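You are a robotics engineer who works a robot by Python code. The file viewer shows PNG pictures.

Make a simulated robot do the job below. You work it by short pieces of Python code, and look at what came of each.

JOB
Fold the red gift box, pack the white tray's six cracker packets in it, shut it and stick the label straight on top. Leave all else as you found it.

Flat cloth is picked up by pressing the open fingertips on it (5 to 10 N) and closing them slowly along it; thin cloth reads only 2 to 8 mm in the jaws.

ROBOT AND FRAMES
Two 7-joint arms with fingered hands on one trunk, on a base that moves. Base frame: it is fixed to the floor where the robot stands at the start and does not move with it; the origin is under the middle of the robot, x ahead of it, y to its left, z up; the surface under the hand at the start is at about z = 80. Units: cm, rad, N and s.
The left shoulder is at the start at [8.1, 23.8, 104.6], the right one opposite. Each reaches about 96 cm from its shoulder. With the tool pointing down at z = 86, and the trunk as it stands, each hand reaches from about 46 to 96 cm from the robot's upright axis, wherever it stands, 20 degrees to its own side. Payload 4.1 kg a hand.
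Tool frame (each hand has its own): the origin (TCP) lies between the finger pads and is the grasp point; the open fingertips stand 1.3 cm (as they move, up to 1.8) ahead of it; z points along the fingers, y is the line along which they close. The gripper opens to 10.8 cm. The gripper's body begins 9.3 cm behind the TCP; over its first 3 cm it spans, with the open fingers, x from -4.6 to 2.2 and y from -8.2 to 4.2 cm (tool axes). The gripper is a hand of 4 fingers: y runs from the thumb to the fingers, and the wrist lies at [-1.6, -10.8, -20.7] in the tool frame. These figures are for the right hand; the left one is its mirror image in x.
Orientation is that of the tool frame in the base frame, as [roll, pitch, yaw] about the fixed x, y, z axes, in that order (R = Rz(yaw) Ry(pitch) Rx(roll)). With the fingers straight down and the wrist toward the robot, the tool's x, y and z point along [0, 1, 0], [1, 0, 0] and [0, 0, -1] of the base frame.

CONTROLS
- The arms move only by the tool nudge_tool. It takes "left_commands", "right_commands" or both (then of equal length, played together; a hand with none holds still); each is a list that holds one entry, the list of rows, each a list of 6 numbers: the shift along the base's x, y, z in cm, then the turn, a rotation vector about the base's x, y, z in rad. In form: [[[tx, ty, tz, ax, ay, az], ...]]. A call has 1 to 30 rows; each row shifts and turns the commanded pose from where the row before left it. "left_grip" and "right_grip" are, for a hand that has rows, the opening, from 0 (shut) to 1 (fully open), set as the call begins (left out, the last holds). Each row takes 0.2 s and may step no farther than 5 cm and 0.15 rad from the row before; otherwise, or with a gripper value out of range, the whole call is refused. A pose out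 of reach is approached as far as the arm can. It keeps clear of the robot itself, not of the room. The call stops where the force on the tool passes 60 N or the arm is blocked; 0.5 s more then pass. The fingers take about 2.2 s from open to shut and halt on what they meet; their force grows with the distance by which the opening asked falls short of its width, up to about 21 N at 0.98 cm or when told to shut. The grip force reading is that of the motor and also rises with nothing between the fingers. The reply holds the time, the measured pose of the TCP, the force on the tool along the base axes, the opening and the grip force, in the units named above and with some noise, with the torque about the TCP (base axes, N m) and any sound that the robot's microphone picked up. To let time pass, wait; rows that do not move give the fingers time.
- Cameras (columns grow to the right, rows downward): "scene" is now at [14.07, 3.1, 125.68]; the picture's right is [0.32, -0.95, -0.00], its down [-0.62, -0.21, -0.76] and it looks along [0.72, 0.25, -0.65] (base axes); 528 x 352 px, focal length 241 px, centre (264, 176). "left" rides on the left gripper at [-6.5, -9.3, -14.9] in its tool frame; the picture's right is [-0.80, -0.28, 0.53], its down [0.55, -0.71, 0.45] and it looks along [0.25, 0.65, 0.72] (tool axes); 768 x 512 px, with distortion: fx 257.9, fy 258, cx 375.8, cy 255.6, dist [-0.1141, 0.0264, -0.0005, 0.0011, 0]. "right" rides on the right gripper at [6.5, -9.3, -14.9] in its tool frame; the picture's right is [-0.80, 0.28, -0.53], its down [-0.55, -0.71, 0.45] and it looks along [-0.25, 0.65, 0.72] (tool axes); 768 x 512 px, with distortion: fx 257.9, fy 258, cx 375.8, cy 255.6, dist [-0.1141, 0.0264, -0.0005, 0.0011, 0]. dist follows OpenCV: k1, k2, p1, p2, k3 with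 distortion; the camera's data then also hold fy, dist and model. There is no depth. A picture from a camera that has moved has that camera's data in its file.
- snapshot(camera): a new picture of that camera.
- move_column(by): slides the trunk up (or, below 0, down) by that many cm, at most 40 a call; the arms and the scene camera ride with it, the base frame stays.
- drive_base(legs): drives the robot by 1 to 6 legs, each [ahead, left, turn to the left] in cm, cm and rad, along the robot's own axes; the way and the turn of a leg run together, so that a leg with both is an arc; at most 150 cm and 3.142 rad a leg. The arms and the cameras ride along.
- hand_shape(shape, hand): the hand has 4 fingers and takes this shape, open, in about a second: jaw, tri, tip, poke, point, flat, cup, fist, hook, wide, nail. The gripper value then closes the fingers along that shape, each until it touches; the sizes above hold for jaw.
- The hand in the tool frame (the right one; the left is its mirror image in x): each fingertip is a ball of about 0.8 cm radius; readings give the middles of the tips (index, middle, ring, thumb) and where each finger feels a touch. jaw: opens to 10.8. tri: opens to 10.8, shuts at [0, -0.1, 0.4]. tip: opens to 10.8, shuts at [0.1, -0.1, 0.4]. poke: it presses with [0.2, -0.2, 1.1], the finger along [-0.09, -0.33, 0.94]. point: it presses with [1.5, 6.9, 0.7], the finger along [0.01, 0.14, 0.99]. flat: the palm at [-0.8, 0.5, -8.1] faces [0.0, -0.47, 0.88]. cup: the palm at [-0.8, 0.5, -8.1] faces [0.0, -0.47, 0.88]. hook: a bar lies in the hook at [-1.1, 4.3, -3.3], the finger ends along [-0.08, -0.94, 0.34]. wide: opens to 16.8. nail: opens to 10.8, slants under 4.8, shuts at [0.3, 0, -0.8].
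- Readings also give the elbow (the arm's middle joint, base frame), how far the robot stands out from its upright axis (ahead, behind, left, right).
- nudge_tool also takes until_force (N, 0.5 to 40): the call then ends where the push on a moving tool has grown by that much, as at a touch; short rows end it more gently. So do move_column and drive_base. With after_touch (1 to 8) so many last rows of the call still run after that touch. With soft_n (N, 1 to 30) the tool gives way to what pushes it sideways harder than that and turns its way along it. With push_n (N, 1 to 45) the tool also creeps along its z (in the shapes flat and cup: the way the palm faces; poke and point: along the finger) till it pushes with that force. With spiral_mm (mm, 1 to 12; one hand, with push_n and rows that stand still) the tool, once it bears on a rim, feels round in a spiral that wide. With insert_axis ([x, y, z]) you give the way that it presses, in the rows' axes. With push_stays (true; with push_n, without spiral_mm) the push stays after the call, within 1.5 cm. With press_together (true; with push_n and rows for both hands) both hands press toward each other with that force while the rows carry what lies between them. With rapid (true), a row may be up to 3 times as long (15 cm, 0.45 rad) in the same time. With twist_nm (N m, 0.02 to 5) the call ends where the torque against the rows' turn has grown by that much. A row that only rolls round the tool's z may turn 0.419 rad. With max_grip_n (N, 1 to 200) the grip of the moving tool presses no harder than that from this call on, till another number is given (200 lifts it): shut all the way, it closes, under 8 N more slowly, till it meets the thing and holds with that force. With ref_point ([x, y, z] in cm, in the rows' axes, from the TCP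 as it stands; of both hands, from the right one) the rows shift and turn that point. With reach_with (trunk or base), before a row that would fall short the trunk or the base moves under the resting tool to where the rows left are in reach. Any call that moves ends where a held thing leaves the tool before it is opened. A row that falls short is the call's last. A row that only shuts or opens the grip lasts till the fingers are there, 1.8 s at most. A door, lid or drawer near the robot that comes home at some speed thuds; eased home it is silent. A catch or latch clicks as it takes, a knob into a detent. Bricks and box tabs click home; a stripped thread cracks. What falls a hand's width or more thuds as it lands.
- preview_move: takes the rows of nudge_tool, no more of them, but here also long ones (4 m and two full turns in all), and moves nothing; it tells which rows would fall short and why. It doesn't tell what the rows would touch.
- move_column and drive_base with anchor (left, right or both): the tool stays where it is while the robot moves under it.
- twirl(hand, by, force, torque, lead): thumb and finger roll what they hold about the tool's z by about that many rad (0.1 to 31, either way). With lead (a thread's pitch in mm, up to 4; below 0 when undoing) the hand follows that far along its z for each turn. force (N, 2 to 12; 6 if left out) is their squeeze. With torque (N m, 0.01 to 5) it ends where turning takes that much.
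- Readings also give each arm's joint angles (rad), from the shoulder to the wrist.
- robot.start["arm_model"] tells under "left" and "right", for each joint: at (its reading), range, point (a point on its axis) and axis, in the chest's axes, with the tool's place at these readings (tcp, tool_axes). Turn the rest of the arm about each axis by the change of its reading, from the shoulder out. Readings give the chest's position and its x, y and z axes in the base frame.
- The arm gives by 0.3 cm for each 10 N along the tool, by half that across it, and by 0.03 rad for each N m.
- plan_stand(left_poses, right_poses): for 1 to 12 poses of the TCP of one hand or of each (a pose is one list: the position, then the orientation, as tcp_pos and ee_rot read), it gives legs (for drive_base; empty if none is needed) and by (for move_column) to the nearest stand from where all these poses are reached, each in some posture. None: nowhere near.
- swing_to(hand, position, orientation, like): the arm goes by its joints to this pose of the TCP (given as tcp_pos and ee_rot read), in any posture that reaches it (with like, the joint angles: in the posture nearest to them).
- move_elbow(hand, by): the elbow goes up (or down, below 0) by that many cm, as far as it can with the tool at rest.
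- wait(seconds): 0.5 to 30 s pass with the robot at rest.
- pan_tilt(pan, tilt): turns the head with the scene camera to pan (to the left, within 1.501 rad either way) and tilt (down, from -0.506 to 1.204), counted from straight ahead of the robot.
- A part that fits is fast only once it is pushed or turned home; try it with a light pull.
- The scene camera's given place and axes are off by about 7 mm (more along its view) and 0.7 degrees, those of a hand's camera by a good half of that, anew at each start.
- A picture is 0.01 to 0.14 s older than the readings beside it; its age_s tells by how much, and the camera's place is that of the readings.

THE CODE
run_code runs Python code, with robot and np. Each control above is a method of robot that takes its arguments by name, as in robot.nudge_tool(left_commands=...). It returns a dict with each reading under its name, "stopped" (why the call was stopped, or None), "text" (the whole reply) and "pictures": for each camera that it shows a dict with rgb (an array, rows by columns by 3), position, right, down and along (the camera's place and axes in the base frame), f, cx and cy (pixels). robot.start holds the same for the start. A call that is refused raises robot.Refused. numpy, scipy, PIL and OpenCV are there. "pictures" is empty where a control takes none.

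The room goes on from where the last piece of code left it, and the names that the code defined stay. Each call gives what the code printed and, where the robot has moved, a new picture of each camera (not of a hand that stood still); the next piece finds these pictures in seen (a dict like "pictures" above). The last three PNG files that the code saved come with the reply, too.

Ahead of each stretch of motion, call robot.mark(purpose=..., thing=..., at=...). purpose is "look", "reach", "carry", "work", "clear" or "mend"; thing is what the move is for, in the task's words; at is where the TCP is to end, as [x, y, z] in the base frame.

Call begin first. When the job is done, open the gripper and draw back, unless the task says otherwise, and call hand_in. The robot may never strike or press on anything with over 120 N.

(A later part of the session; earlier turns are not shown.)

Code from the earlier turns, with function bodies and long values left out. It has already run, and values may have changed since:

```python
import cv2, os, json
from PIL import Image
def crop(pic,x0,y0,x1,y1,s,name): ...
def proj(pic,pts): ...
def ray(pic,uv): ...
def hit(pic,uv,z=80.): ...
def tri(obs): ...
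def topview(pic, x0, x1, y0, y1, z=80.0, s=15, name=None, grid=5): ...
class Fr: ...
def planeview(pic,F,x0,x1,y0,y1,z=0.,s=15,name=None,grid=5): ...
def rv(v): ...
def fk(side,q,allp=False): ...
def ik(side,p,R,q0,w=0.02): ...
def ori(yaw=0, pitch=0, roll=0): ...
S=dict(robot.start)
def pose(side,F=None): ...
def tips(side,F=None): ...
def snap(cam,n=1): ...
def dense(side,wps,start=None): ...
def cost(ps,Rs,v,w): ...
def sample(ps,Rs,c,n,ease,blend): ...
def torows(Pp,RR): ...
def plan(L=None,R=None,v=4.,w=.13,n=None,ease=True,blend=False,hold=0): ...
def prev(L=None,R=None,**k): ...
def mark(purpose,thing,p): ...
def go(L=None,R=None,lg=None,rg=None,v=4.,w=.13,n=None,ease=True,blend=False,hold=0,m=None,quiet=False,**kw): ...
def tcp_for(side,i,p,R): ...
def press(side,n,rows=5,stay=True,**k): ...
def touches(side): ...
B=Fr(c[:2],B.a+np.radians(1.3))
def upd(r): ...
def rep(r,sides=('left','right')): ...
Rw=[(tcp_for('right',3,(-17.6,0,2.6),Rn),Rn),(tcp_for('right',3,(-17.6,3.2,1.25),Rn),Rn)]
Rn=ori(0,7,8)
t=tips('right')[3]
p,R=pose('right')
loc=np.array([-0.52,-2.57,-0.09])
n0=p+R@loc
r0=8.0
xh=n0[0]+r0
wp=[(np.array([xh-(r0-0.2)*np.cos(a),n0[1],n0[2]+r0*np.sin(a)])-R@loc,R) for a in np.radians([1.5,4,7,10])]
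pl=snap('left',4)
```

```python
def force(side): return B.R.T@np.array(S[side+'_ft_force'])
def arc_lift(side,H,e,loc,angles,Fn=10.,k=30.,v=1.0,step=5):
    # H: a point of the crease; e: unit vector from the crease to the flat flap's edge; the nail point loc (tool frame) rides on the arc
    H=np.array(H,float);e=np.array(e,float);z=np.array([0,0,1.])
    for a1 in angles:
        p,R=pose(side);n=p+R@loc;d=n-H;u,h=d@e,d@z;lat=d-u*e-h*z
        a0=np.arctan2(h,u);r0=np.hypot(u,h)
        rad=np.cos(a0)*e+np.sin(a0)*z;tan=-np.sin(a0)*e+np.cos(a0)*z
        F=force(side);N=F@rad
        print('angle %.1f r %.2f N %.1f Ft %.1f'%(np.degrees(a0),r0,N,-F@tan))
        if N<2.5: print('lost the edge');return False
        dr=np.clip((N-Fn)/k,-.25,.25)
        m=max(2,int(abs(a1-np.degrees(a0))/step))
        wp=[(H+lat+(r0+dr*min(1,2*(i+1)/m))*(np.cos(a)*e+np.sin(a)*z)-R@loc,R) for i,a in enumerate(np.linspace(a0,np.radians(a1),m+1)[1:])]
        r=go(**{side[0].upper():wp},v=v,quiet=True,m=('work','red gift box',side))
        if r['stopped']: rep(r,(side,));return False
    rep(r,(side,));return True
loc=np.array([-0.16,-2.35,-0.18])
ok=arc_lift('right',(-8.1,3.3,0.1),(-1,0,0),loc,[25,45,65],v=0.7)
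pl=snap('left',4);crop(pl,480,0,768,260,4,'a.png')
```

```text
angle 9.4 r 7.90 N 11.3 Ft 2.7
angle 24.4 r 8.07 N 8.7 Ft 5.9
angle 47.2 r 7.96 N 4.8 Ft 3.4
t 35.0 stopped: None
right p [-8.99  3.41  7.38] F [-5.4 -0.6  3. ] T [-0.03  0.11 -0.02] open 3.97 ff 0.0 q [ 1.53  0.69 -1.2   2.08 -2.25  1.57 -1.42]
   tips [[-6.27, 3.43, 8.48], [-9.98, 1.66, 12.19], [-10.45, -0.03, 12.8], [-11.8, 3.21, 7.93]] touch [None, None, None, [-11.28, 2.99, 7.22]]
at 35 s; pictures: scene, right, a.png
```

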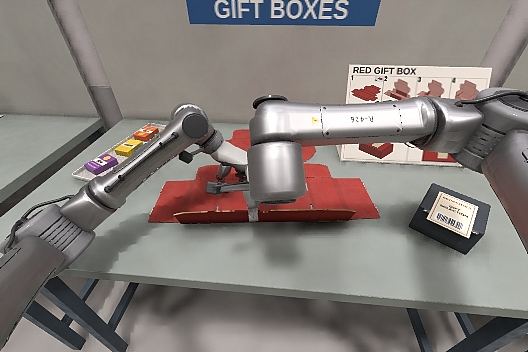

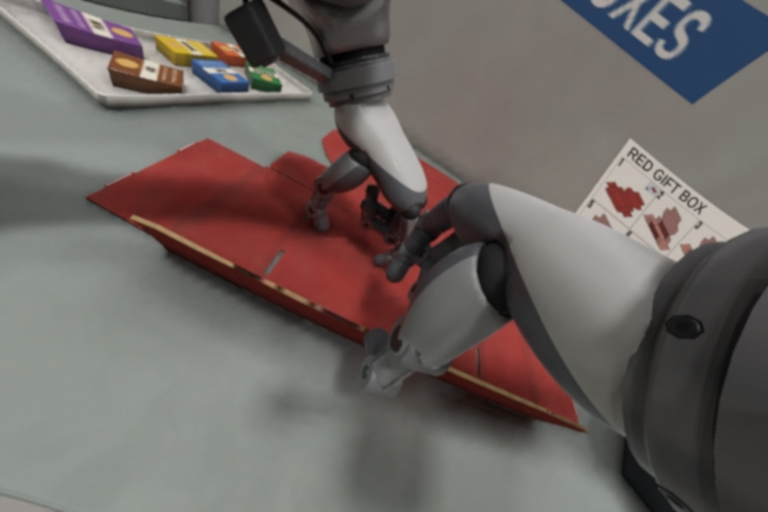

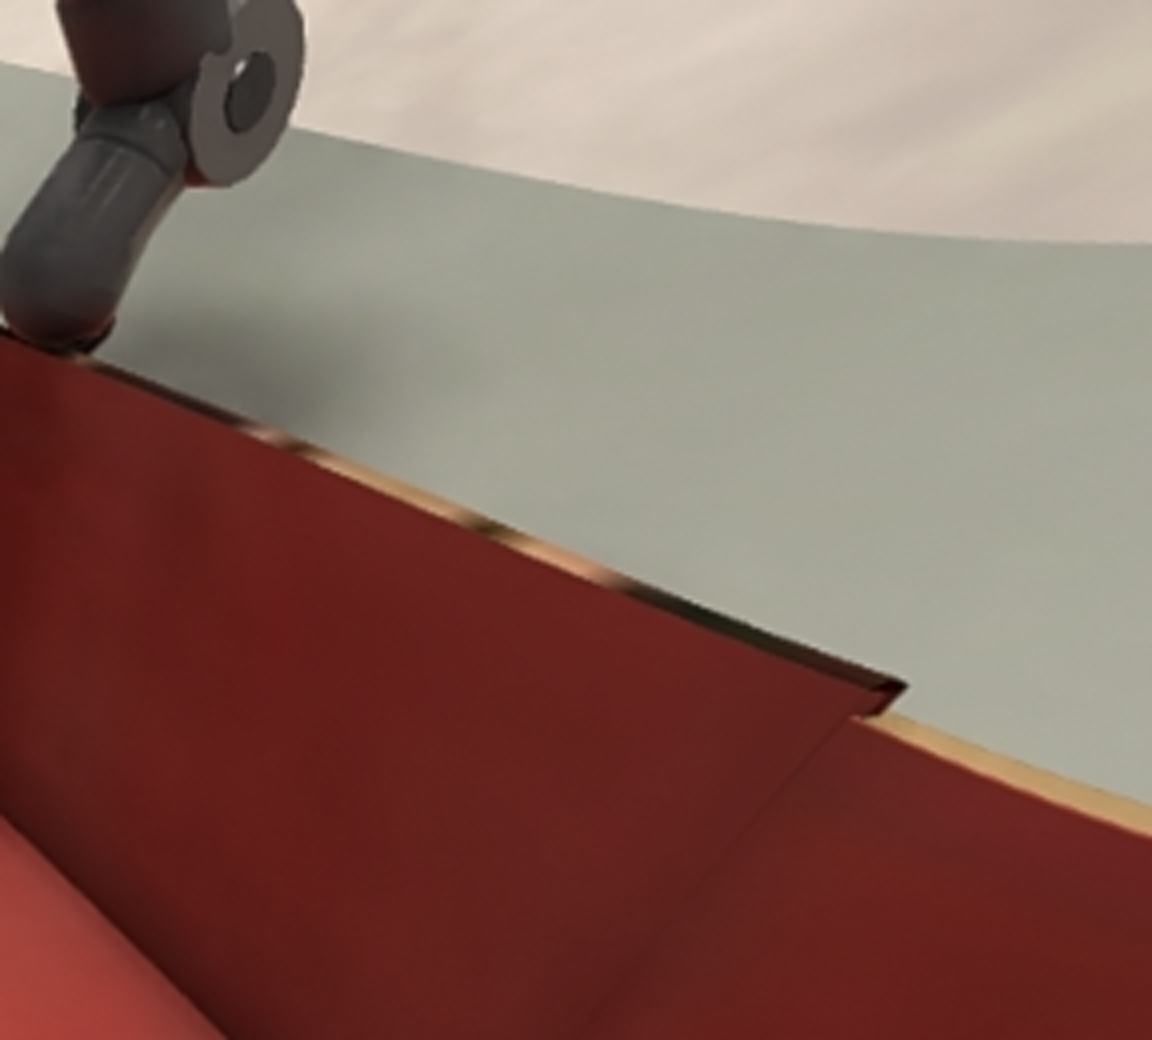

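```python
p,R=pose('right')
r=go(R=[(p+[-1.6,0,-0.3],None),(p+[-3.5,-3,0.5],None),(p+[-6.5,-10,-0.5],ori(0,7,0))],v=2,m=('work','red gift box'))
pl=snap('left',3);pr=snap('right',3)
def overlay(pic,segs,name=None,s=2,box=None):
    im=np.ascontiguousarray(cv2.resize(pic['rgb'],None,fx=s,fy=s,interpolation=cv2.INTER_CUBIC))
    for a,b,col in segs:
        pts=proj(pic,B.w(np.linspace(a,b,20)));ok=pts[:,0]>-5e3
        pts=np.clip((pts[ok]+.5)*s,-1e4,1e4).astype(np.int32)
        if len(pts)>1: cv2.polylines(im,[pts],False,col,1,cv2.LINE_AA)
    if box: im=im[box[1]*s:box[3]*s,box[0]*s:box[2]*s]
    if name: Image.fromarray(im).save(name)
def fw(a,xh=-8.2): return np.array([xh-8*np.cos(np.radians(a)),0,0.1+8*np.sin(np.radians(a))])
segs=[(fw(a)+[0,13,0],fw(a)-[0,13,0],c) for a,c in ((20,(0,255,0)),(30,(0,255,255)),(40,(255,255,0)),(50,(255,255,255)))]+[((-8.2,13,.2),(-8.2,-13,.2),(0,0,255))]
overlay(pl,segs,'a.png')
```

```text
t 37.1 stopped: None
right p [-15.33  -6.6    6.66] F [ 0.2 -0.1 -0.4] T [-0.03  0.03  0.03] open 4.03 ff 0.0 q [ 1.53  0.89 -1.23  2.37 -2.19  1.68 -1.39]
   tips [[-12.6, -6.44, 7.75], [-16.31, -7.7, 11.66], [-16.78, -9.29, 12.49], [-18.22, -6.73, 7.19]] touch None
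at 37 s; pictures: scene, right, a.png
```

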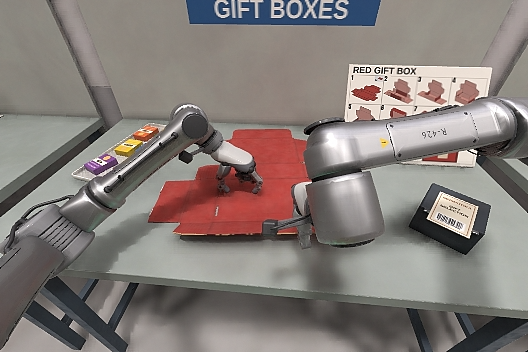

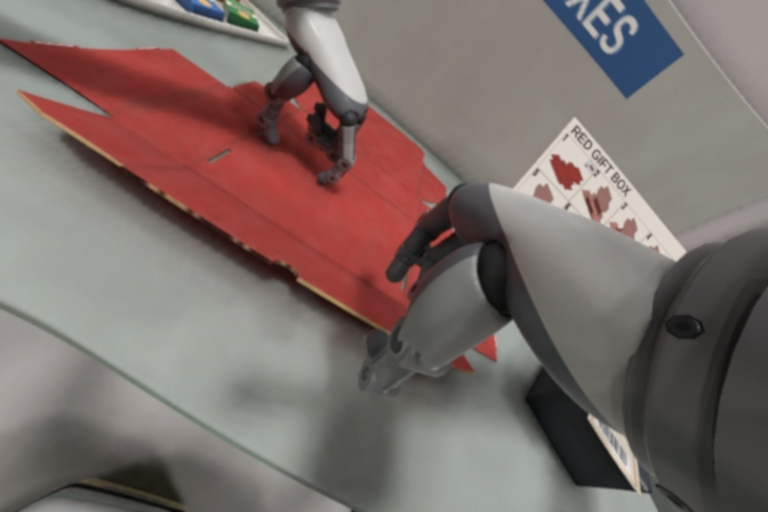

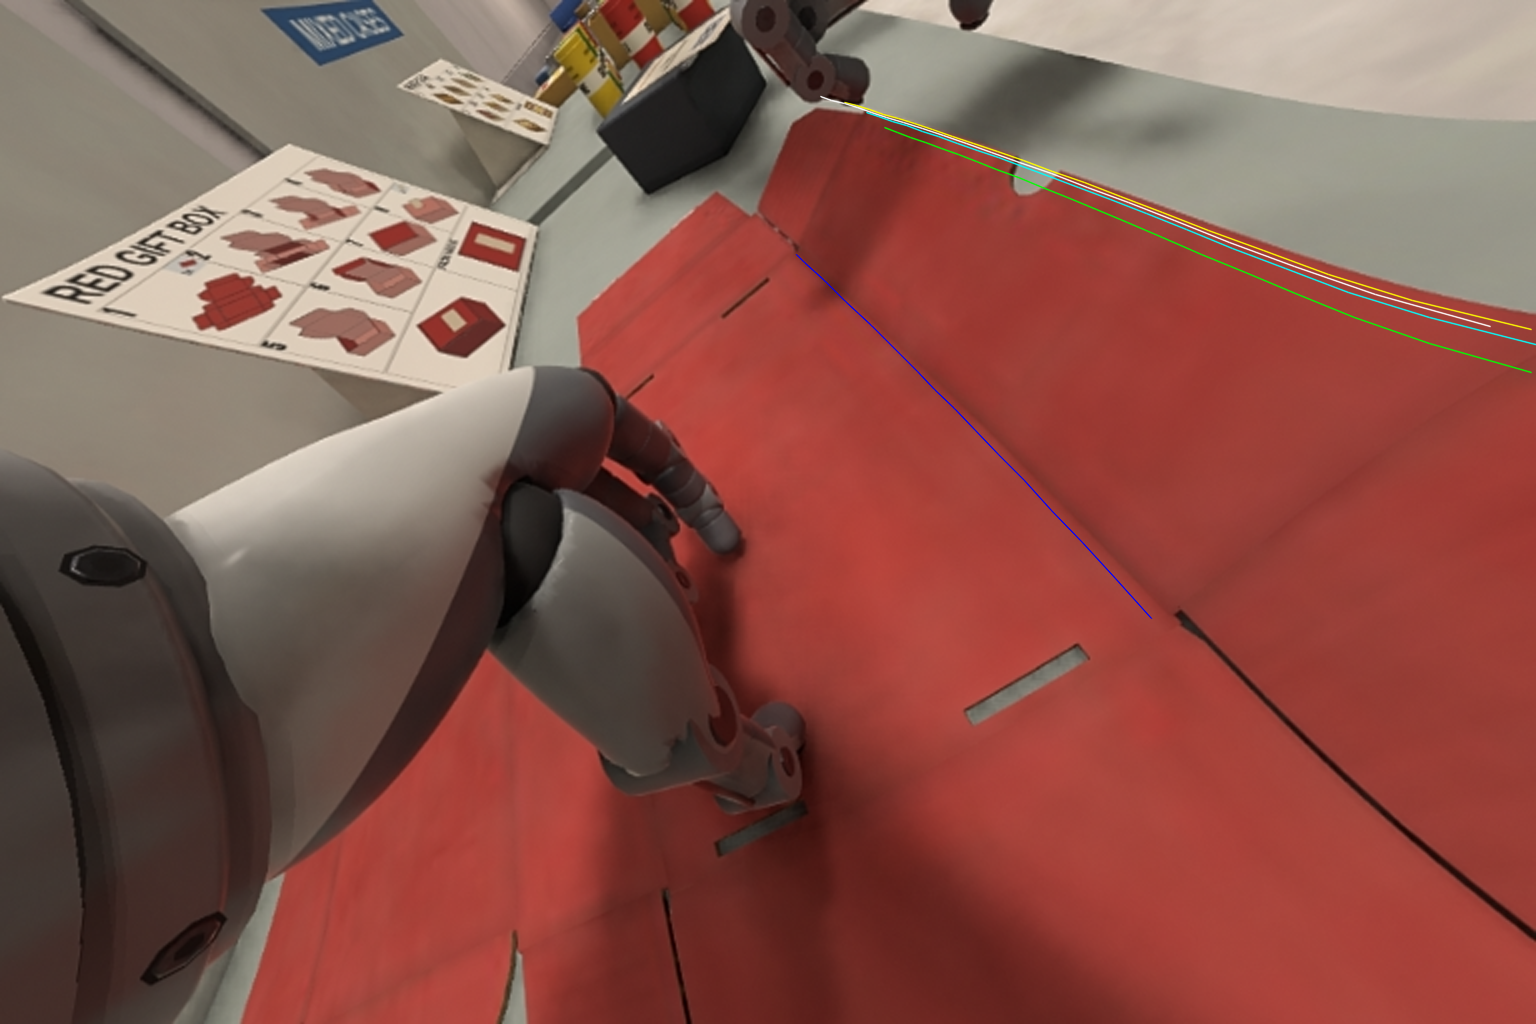

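```python
def Tm(p,axis,deg):
    T=np.eye(4);R=rv(np.array(axis,float)*np.radians(deg));T[:3,:3]=R;T[:3,3]=np.array(p)-R@np.array(p);return T
def model(f=0,b=0,efl=0,efr=0,ebl=0,ebr=0,sl=0,sr=0,il=0,ir=0,lid=0,dl=0,dr=0,tk=0,zh=0.15):
    Pn={}
    def add(n,T,poly): Pn[n]=(np.c_[np.array(poly,float),np.full(len(poly),zh),np.ones(len(poly))]@T.T)[:,:3]
    I=np.eye(4);add('base',I,[(-8.5,-13.25),(8.5,-13.25),(8.5,13.25),(-8.5,13.25)])
    Tf=Tm((-8.5,0,zh),(0,1,0),f);add('front',Tf,[(-8.5,-13),(-16.5,-13),(-16.5,-1.1),(-15.5,0),(-16.5,1.1),(-16.5,13),(-8.5,13)])
    Tb=Tm((8.5,0,zh),(0,-1,0),b);add('back',Tb,[(8.5,-13),(16.4,-13),(16.4,13),(8.5,13)])
    Tl=Tb@Tm((16.4,0,zh),(0,-1,0),lid);add('lid',Tl,[(16.4,-12.2),(33.1,-12.2),(33.1,12.2),(16.4,12.2)])
    add('tuck',Tl@Tm((33.1,0,zh),(0,-1,0),tk),[(33.1,-11.65),(39,-11.65),(40.5,-10.2),(40.5,10.2),(39,11.65),(33.1,11.65)])
    for s,n,ef,eb,so,inn,d in ((1,'l',efl,ebl,sl,il,dl),(-1,'r',efr,ebr,sr,ir,dr)):
        ax=(s,0,0);m=lambda L:[(x,s*y) for x,y in L]
        add('ef'+n,Tf@Tm((0,s*13,zh),ax,ef),m([(-8.8,13),(-8.8,20.6),(-9.3,21.1),(-14.7,21.1),(-15.9,18.5),(-16.3,13)]))
        add('eb'+n,Tb@Tm((0,s*13,zh),ax,eb),m([(8.8,13),(8.8,20.6),(9.3,21.1),(14.7,21.1),(15.8,18.5),(16.2,13)]))
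        Ts=Tm((0,s*13.25,zh),ax,so);add('s'+n,Ts,m([(-8.6,13.25),(-8.6,21.25),(8.6,21.25),(8.6,13.25)]))
        Ti=Ts@Tm((0,s*21.25,zh),ax,inn/2)@Tm((0,s*21.95,zh),ax,inn/2);add('i'+n,Ti,m([(-8.25,21.95),(-7.9,29.65),(7.9,29.65),(8.25,21.95)]))
        add('d'+n,Tl@Tm((0,s*12.2,zh),ax,d),m([(16.6,12.2),(17.8,14.8),(20.2,17),(23.8,19.2),(30,19.2),(32.4,12.2)]))
        for x in (-4.55,4.55): add('slot%s%d'%(n,x),I,m([(x-1.75,12.4),(x+1.75,12.4),(x+1.75,12.9),(x-1.75,12.9)]))
    return Pn
def show(pic,A,name,s=2,box=None,only=None,col=(0,255,0)):
    segs=[]
    for n,pl_ in model(**A).items():
        if only and n not in only: continue
        for i in range(len(pl_)): segs.append((pl_[i],pl_[(i+1)%len(pl_)],col))
    overlay(pic,segs,name,s,box)
A=dict(f=32)
show(pr,A,'a.png');show(pl,A,'b.png')
```

```text
at 37 s; pictures: a.png, b.png
```

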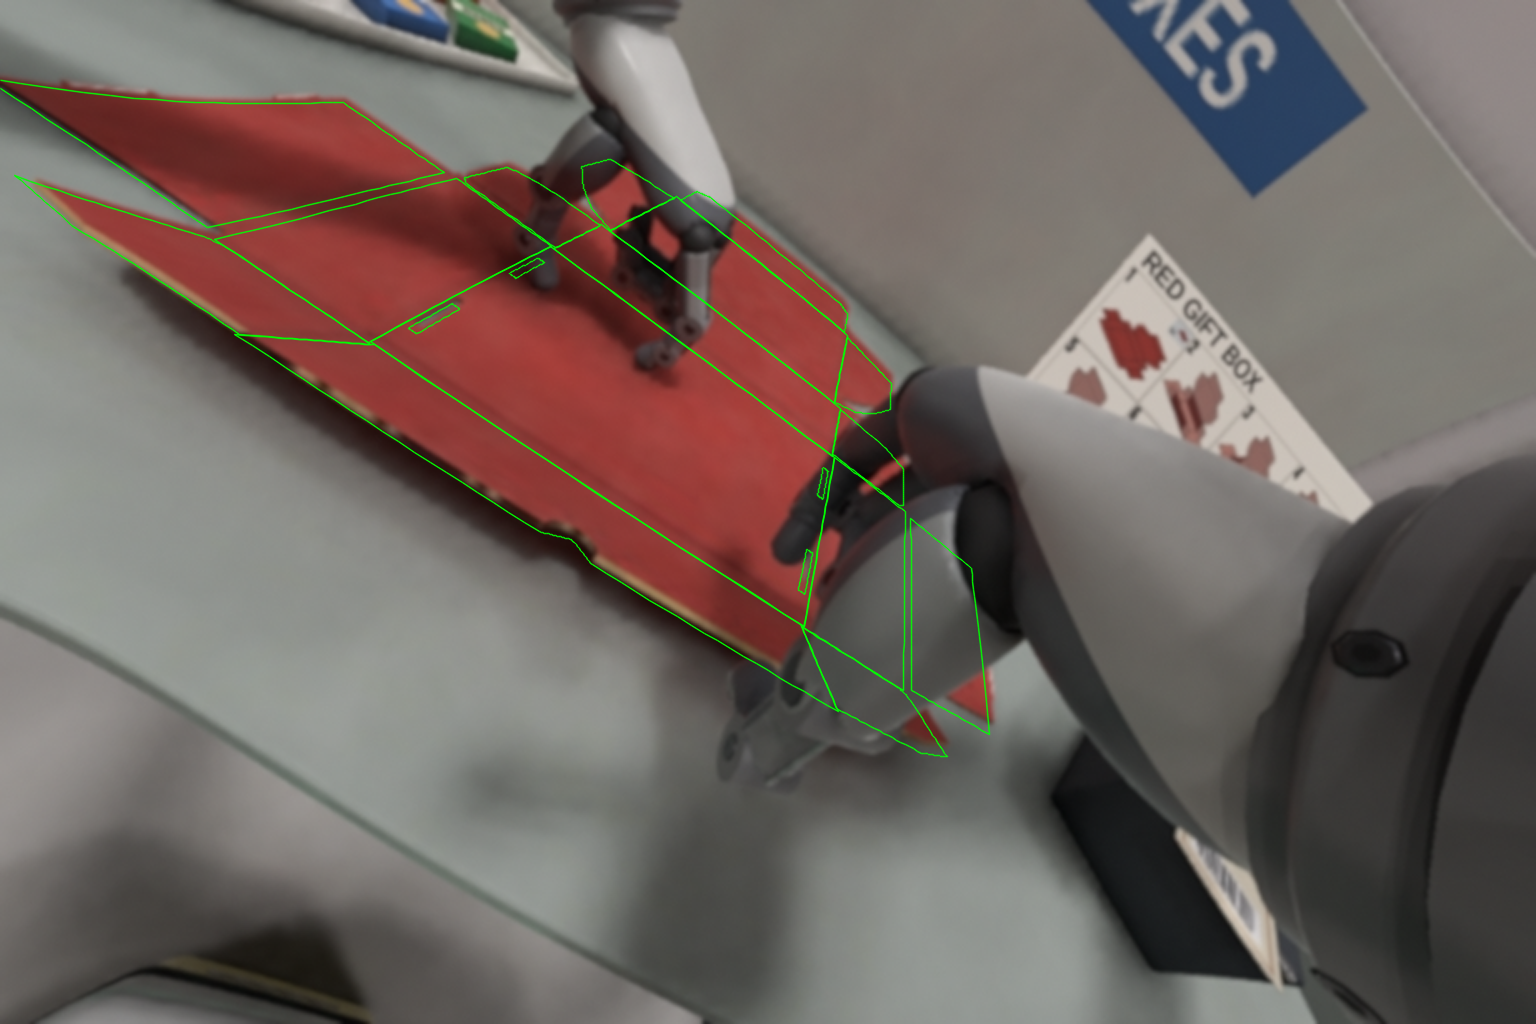

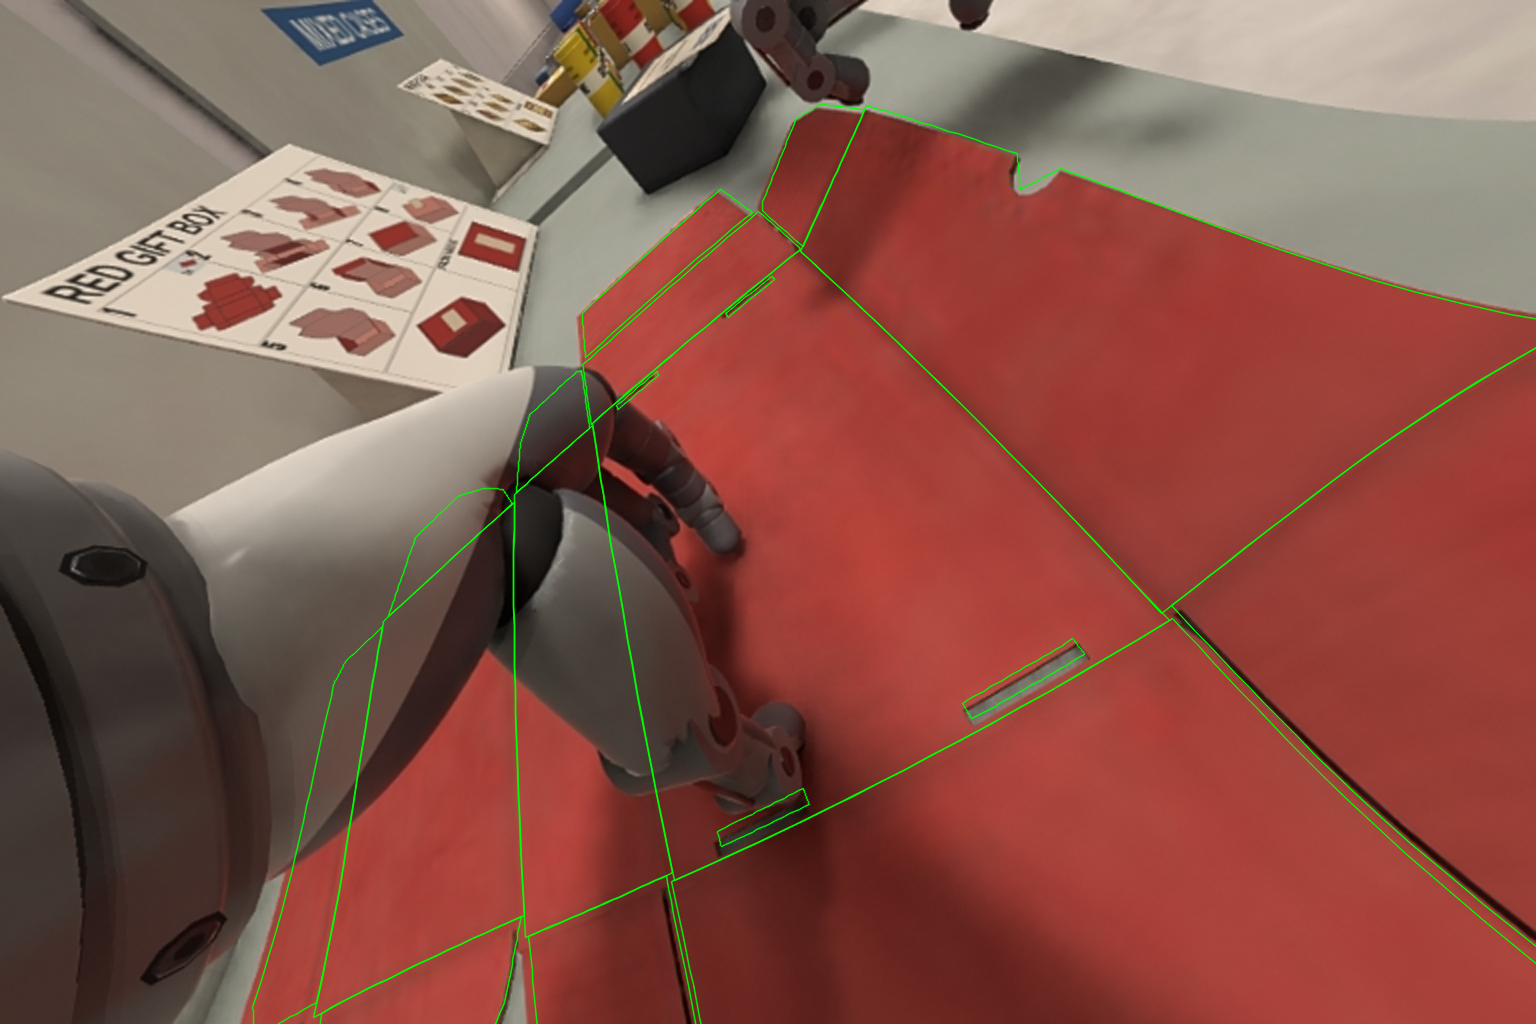

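```python
Rn=ori(0,9,0)
def arcpt(H,e,r,a): return np.array(H,float)+r*(np.cos(np.radians(a))*np.array(e,float)+np.sin(np.radians(a))*np.array([0,0,1.]))
H=(-8.5,-6.7,0.15)
bp=[(-17.8,-6.7,4.2),(-16.8,-6.7,3.0)]+[arcpt(H,(-1,0,0),rr,a) for rr,a in ((7.6,23),(7.3,32),(7.1,42),(6.9,54),(6.8,66),(6.8,78),(6.8,90),(6.8,100),(6.8,110),(6.8,118))]
wp=[(tcp_for('right',3,b,Rn),Rn) for b in bp]
prev(R=wp,v=1.3)
r=go(R=wp,v=1.3,hold=3,m=('work','red gift box'))
pl=snap('left',2);pr=snap('right',2)
A=dict(f=125);show(pr,A,'a.png',only=['front','efl','base']);show(pl,A,'b.png',only=['front','efl','efr','base'])
```

```text
15 rows: every row is in reach
right fingertips at the last pose, as now bent (base frame): [[76.9, 10.8, 87.0], [73.5, 8.9, 90.8], [73.4, 7.1, 91.6], [71.6, 9.4, 86.2]]
t 41.1 stopped: None
right p [-2.55 -6.61  5.95] F [-3.  -1.4  1.2] T [0.   0.02 0.  ] open 3.95 ff 0.1 q [ 1.5   0.9  -1.28  2.02 -2.27  1.42 -1.65]
   tips [[0.14, -6.46, 7.13], [-3.71, -7.65, 10.92], [-4.22, -9.24, 11.75], [-5.37, -6.7, 6.44]] touch [None, None, None, [-4.71, -7.19, 5.69]]
at 41 s; pictures: scene, right, a.png, b.png
```

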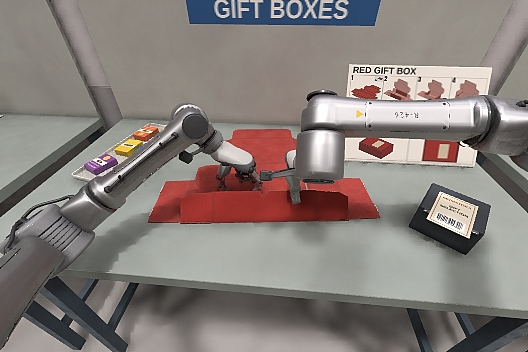

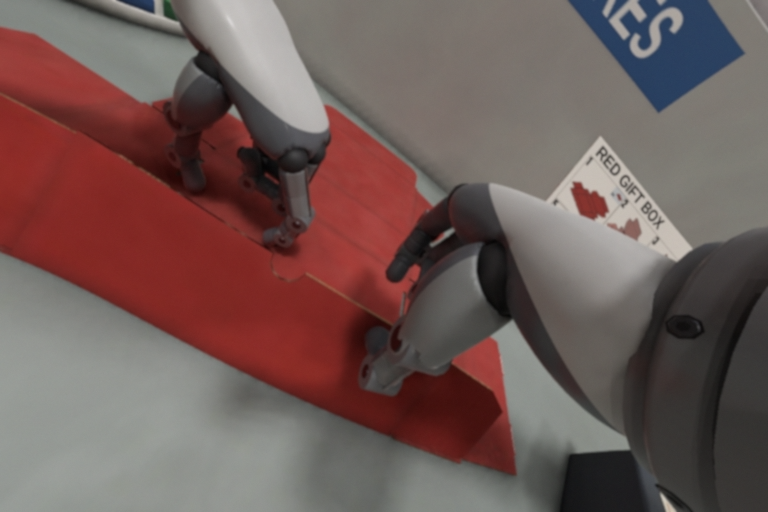

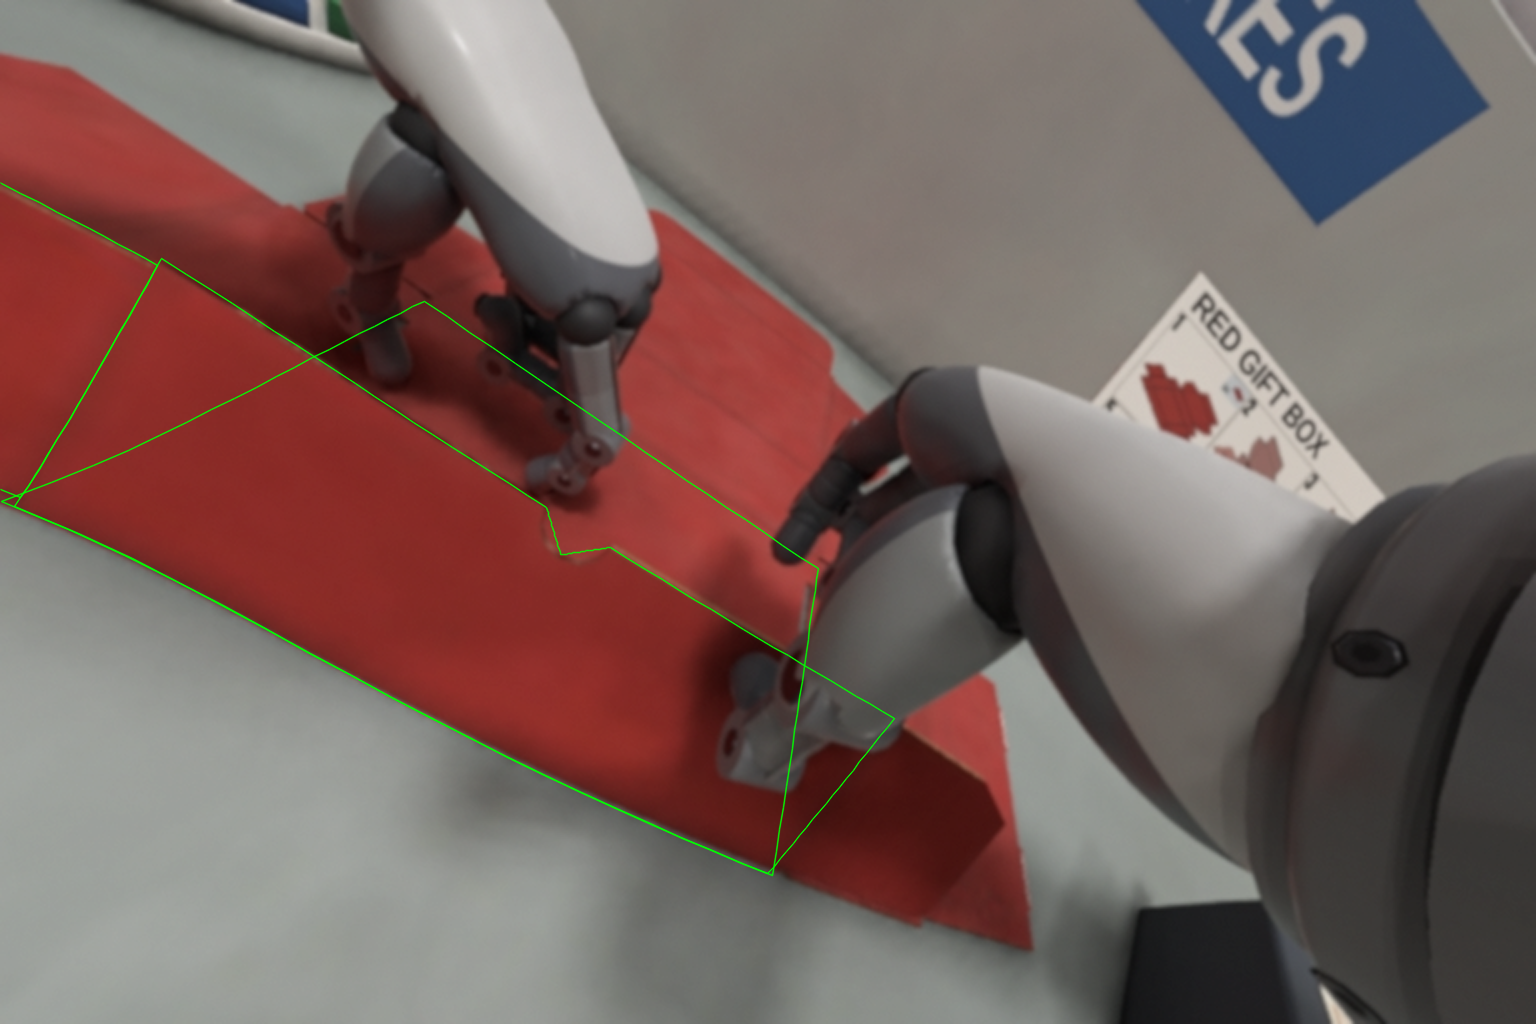

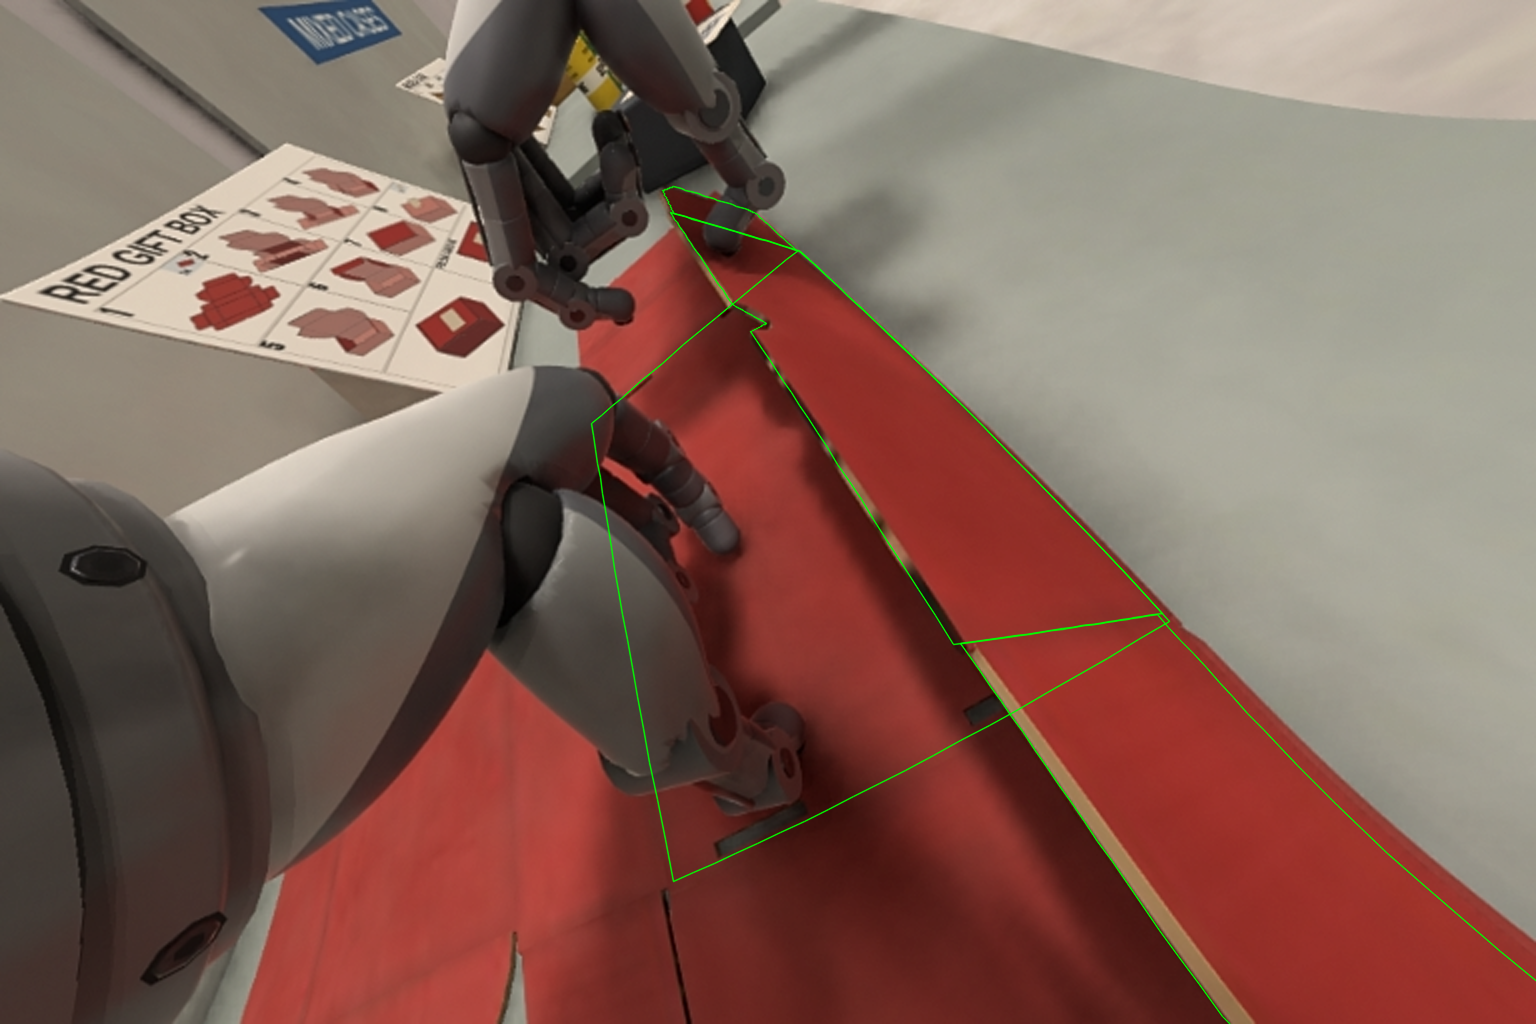

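```python
wp=[(tcp_for('right',3,arcpt(H,(-1,0,0),rr,a),Rn),Rn) for rr,a in ((6.9,108),(7.0,98),(7.1,88),(7.3,78),(7.6,68))]
r=go(R=wp,v=1.6,m=('work','red gift box'))
pl=snap('left',2);pr=snap('right',2)
segs=[(fw(a,-8.5)+[0,13,0],fw(a,-8.5)-[0,13,0],c) for a,c in ((70,(0,255,0)),(80,(0,255,255)),(90,(255,255,0)),(100,(255,255,255)))]
overlay(pl,segs,'a.png');overlay(pr,segs,'b.png')
```

```text
t 43.3 stopped: None
right p [-8.36 -6.54  6.54] F [-0.3 -1.1  0.2] T [ 0.01 -0.    0.  ] open 4.05 ff 0.1 q [ 1.52  0.91 -1.26  2.2  -2.26  1.55 -1.52]
   tips [[-5.67, -6.39, 7.72], [-9.52, -7.6, 11.51], [-10.03, -9.18, 12.33], [-11.35, -6.57, 7.0]] touch [None, None, None, [-10.65, -6.65, 7.18]]
at 43 s; pictures: scene, right, a.png, b.png
```

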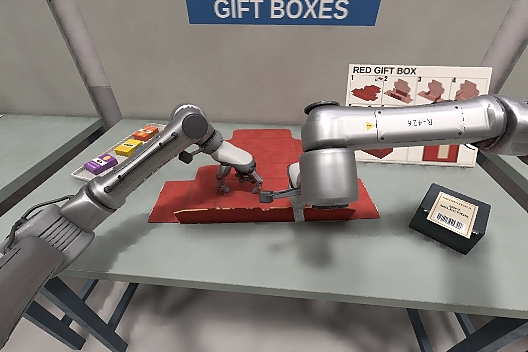

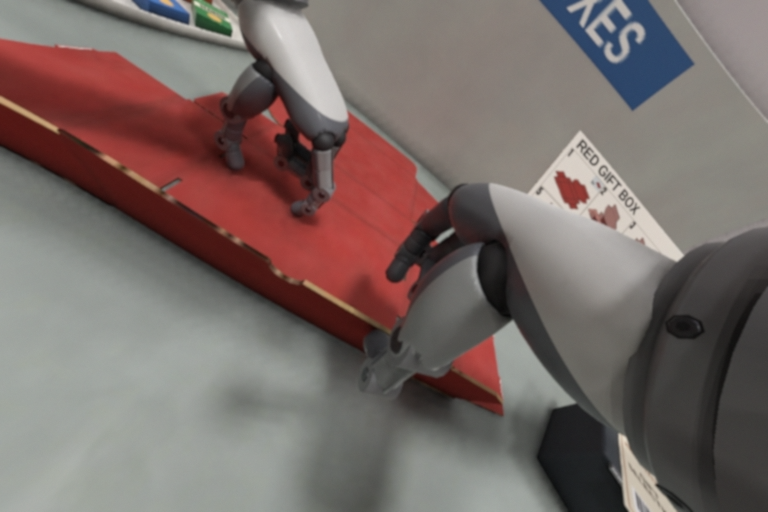

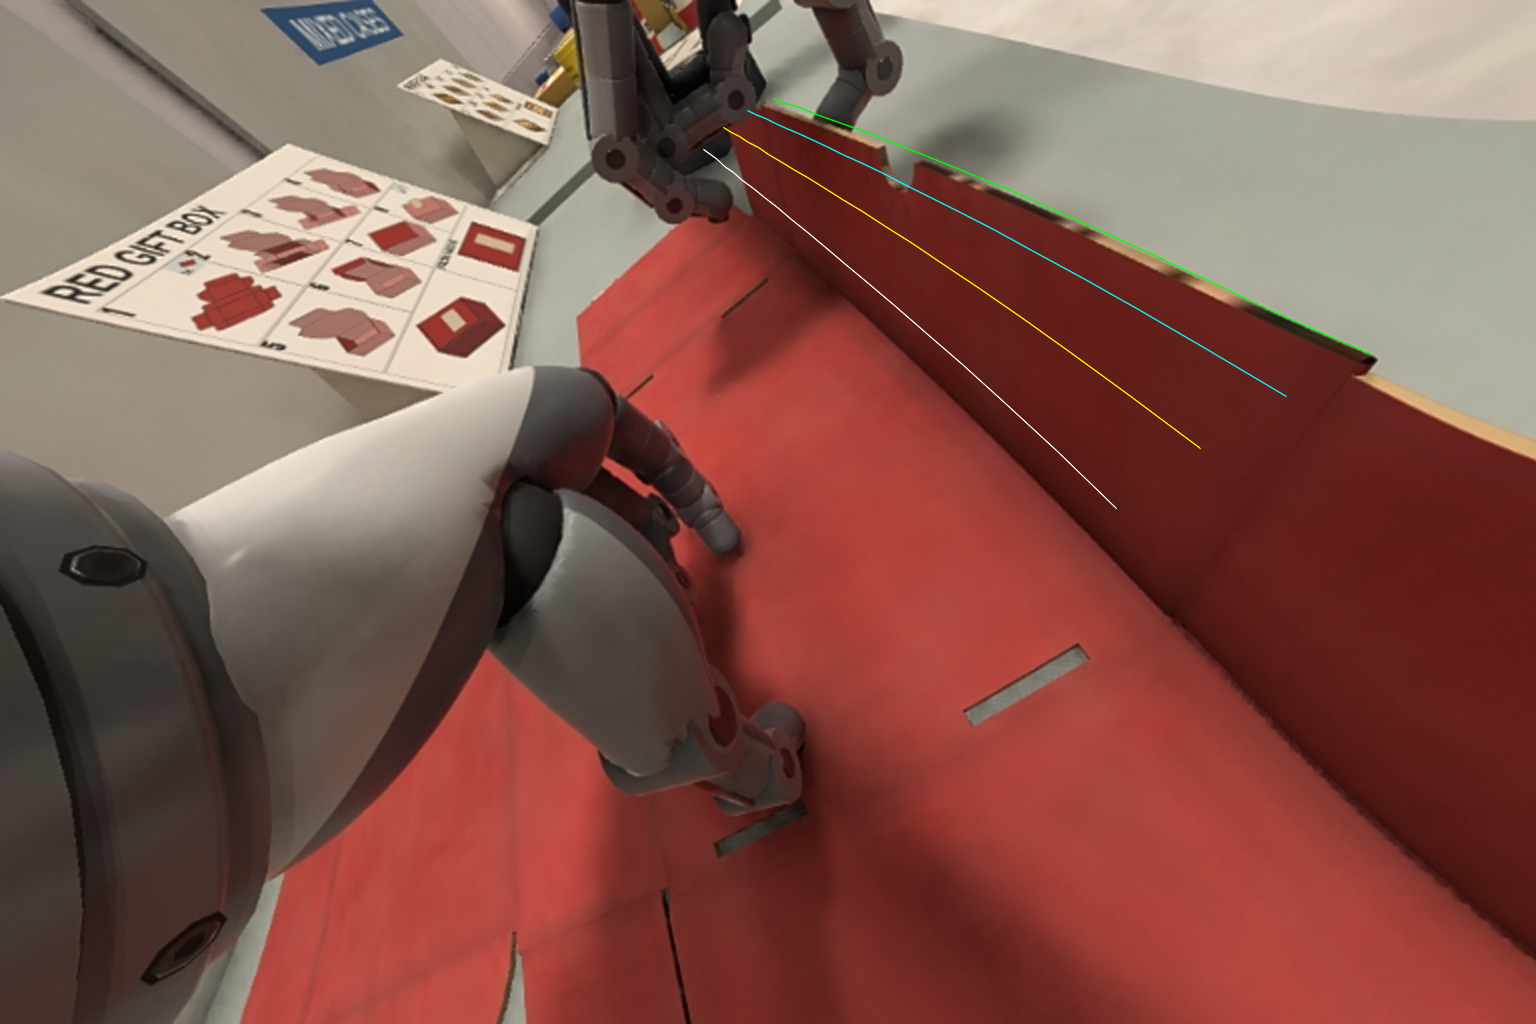

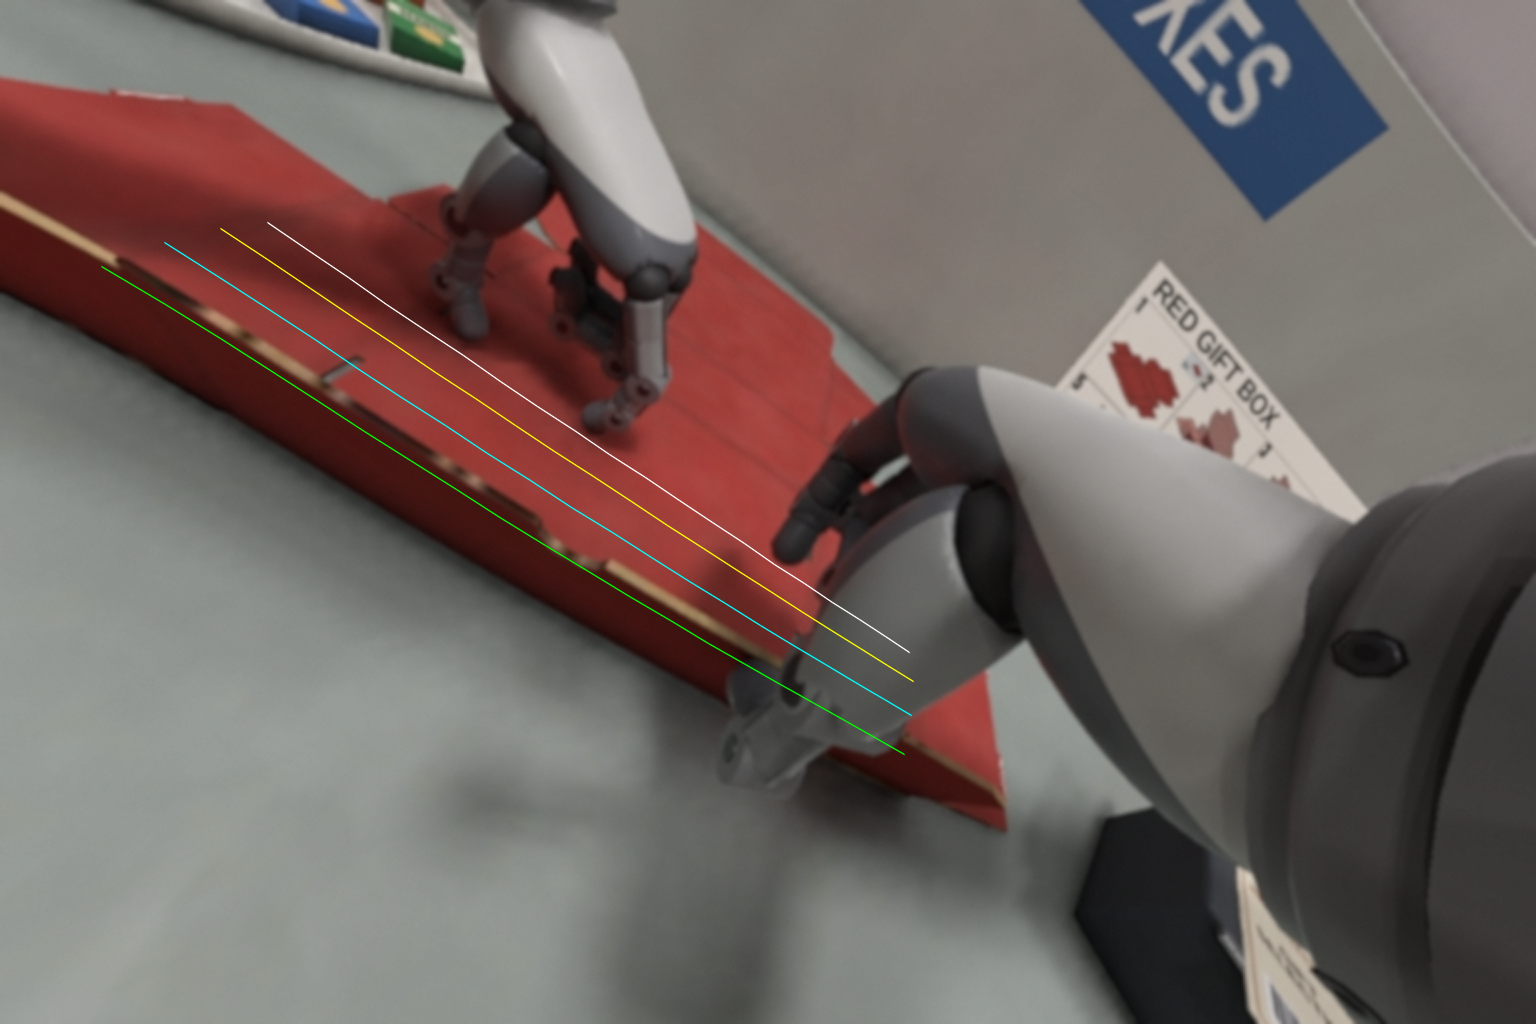

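```python
wp=[(tcp_for('right',3,arcpt(H,(-1,0,0),6.9,a),Rn),Rn) for a in (80,92,104,116,128,138,147)]
r=go(R=wp,v=1.6,hold=4,m=('work','red gift box'))
pl1=snap('left',1)
wp=[(tcp_for('right',3,arcpt(H,(-1,0,0),rr,a),Rn),Rn) for rr,a in ((7,135),(7,122),(7,110),(7.0,98),(7.1,88),(7.3,78),(7.6,72))]
r=go(R=wp,v=1.8)
pl=snap('left',2)
segs=[(fw(a,-8.5)+[0,13,0],fw(a,-8.5)-[0,13,0],c) for a,c in ((70,(0,255,0)),(80,(0,255,255)),(90,(255,255,0)),(100,(255,255,255)),(155,(255,0,255)))]
overlay(pl,segs,'a.png');overlay(pl1,segs,'b.png')
```

```text
t 46.2 stopped: None
right p [-0.31 -6.72  4.04] F [-14.3  -5.3  16.5] T [0.02 0.48 0.17] open 3.82 ff 0.0 q [ 1.47  0.88 -1.3   1.93 -2.29  1.35 -1.71]
   tips [[2.39, -6.53, 5.18], [-1.39, -7.82, 9.02], [-1.87, -9.42, 9.84], [-3.23, -6.8, 4.48]] touch [None, None, None, [-2.65, -6.29, 3.57]]
t 47.8 stopped: None
right p [-7.45 -6.48  6.46] F [ 0.5  0.6 -0.3] T [-0.    0.04  0.  ] open 3.89 ff 0.0 q [ 1.51  0.91 -1.27  2.18 -2.27  1.53 -1.54]
   tips [[-4.77, -6.33, 7.66], [-8.66, -7.53, 11.42], [-9.18, -9.12, 12.24], [-10.38, -6.51, 6.84]] touch None
at 48 s; pictures: scene, right, a.png, b.png
```

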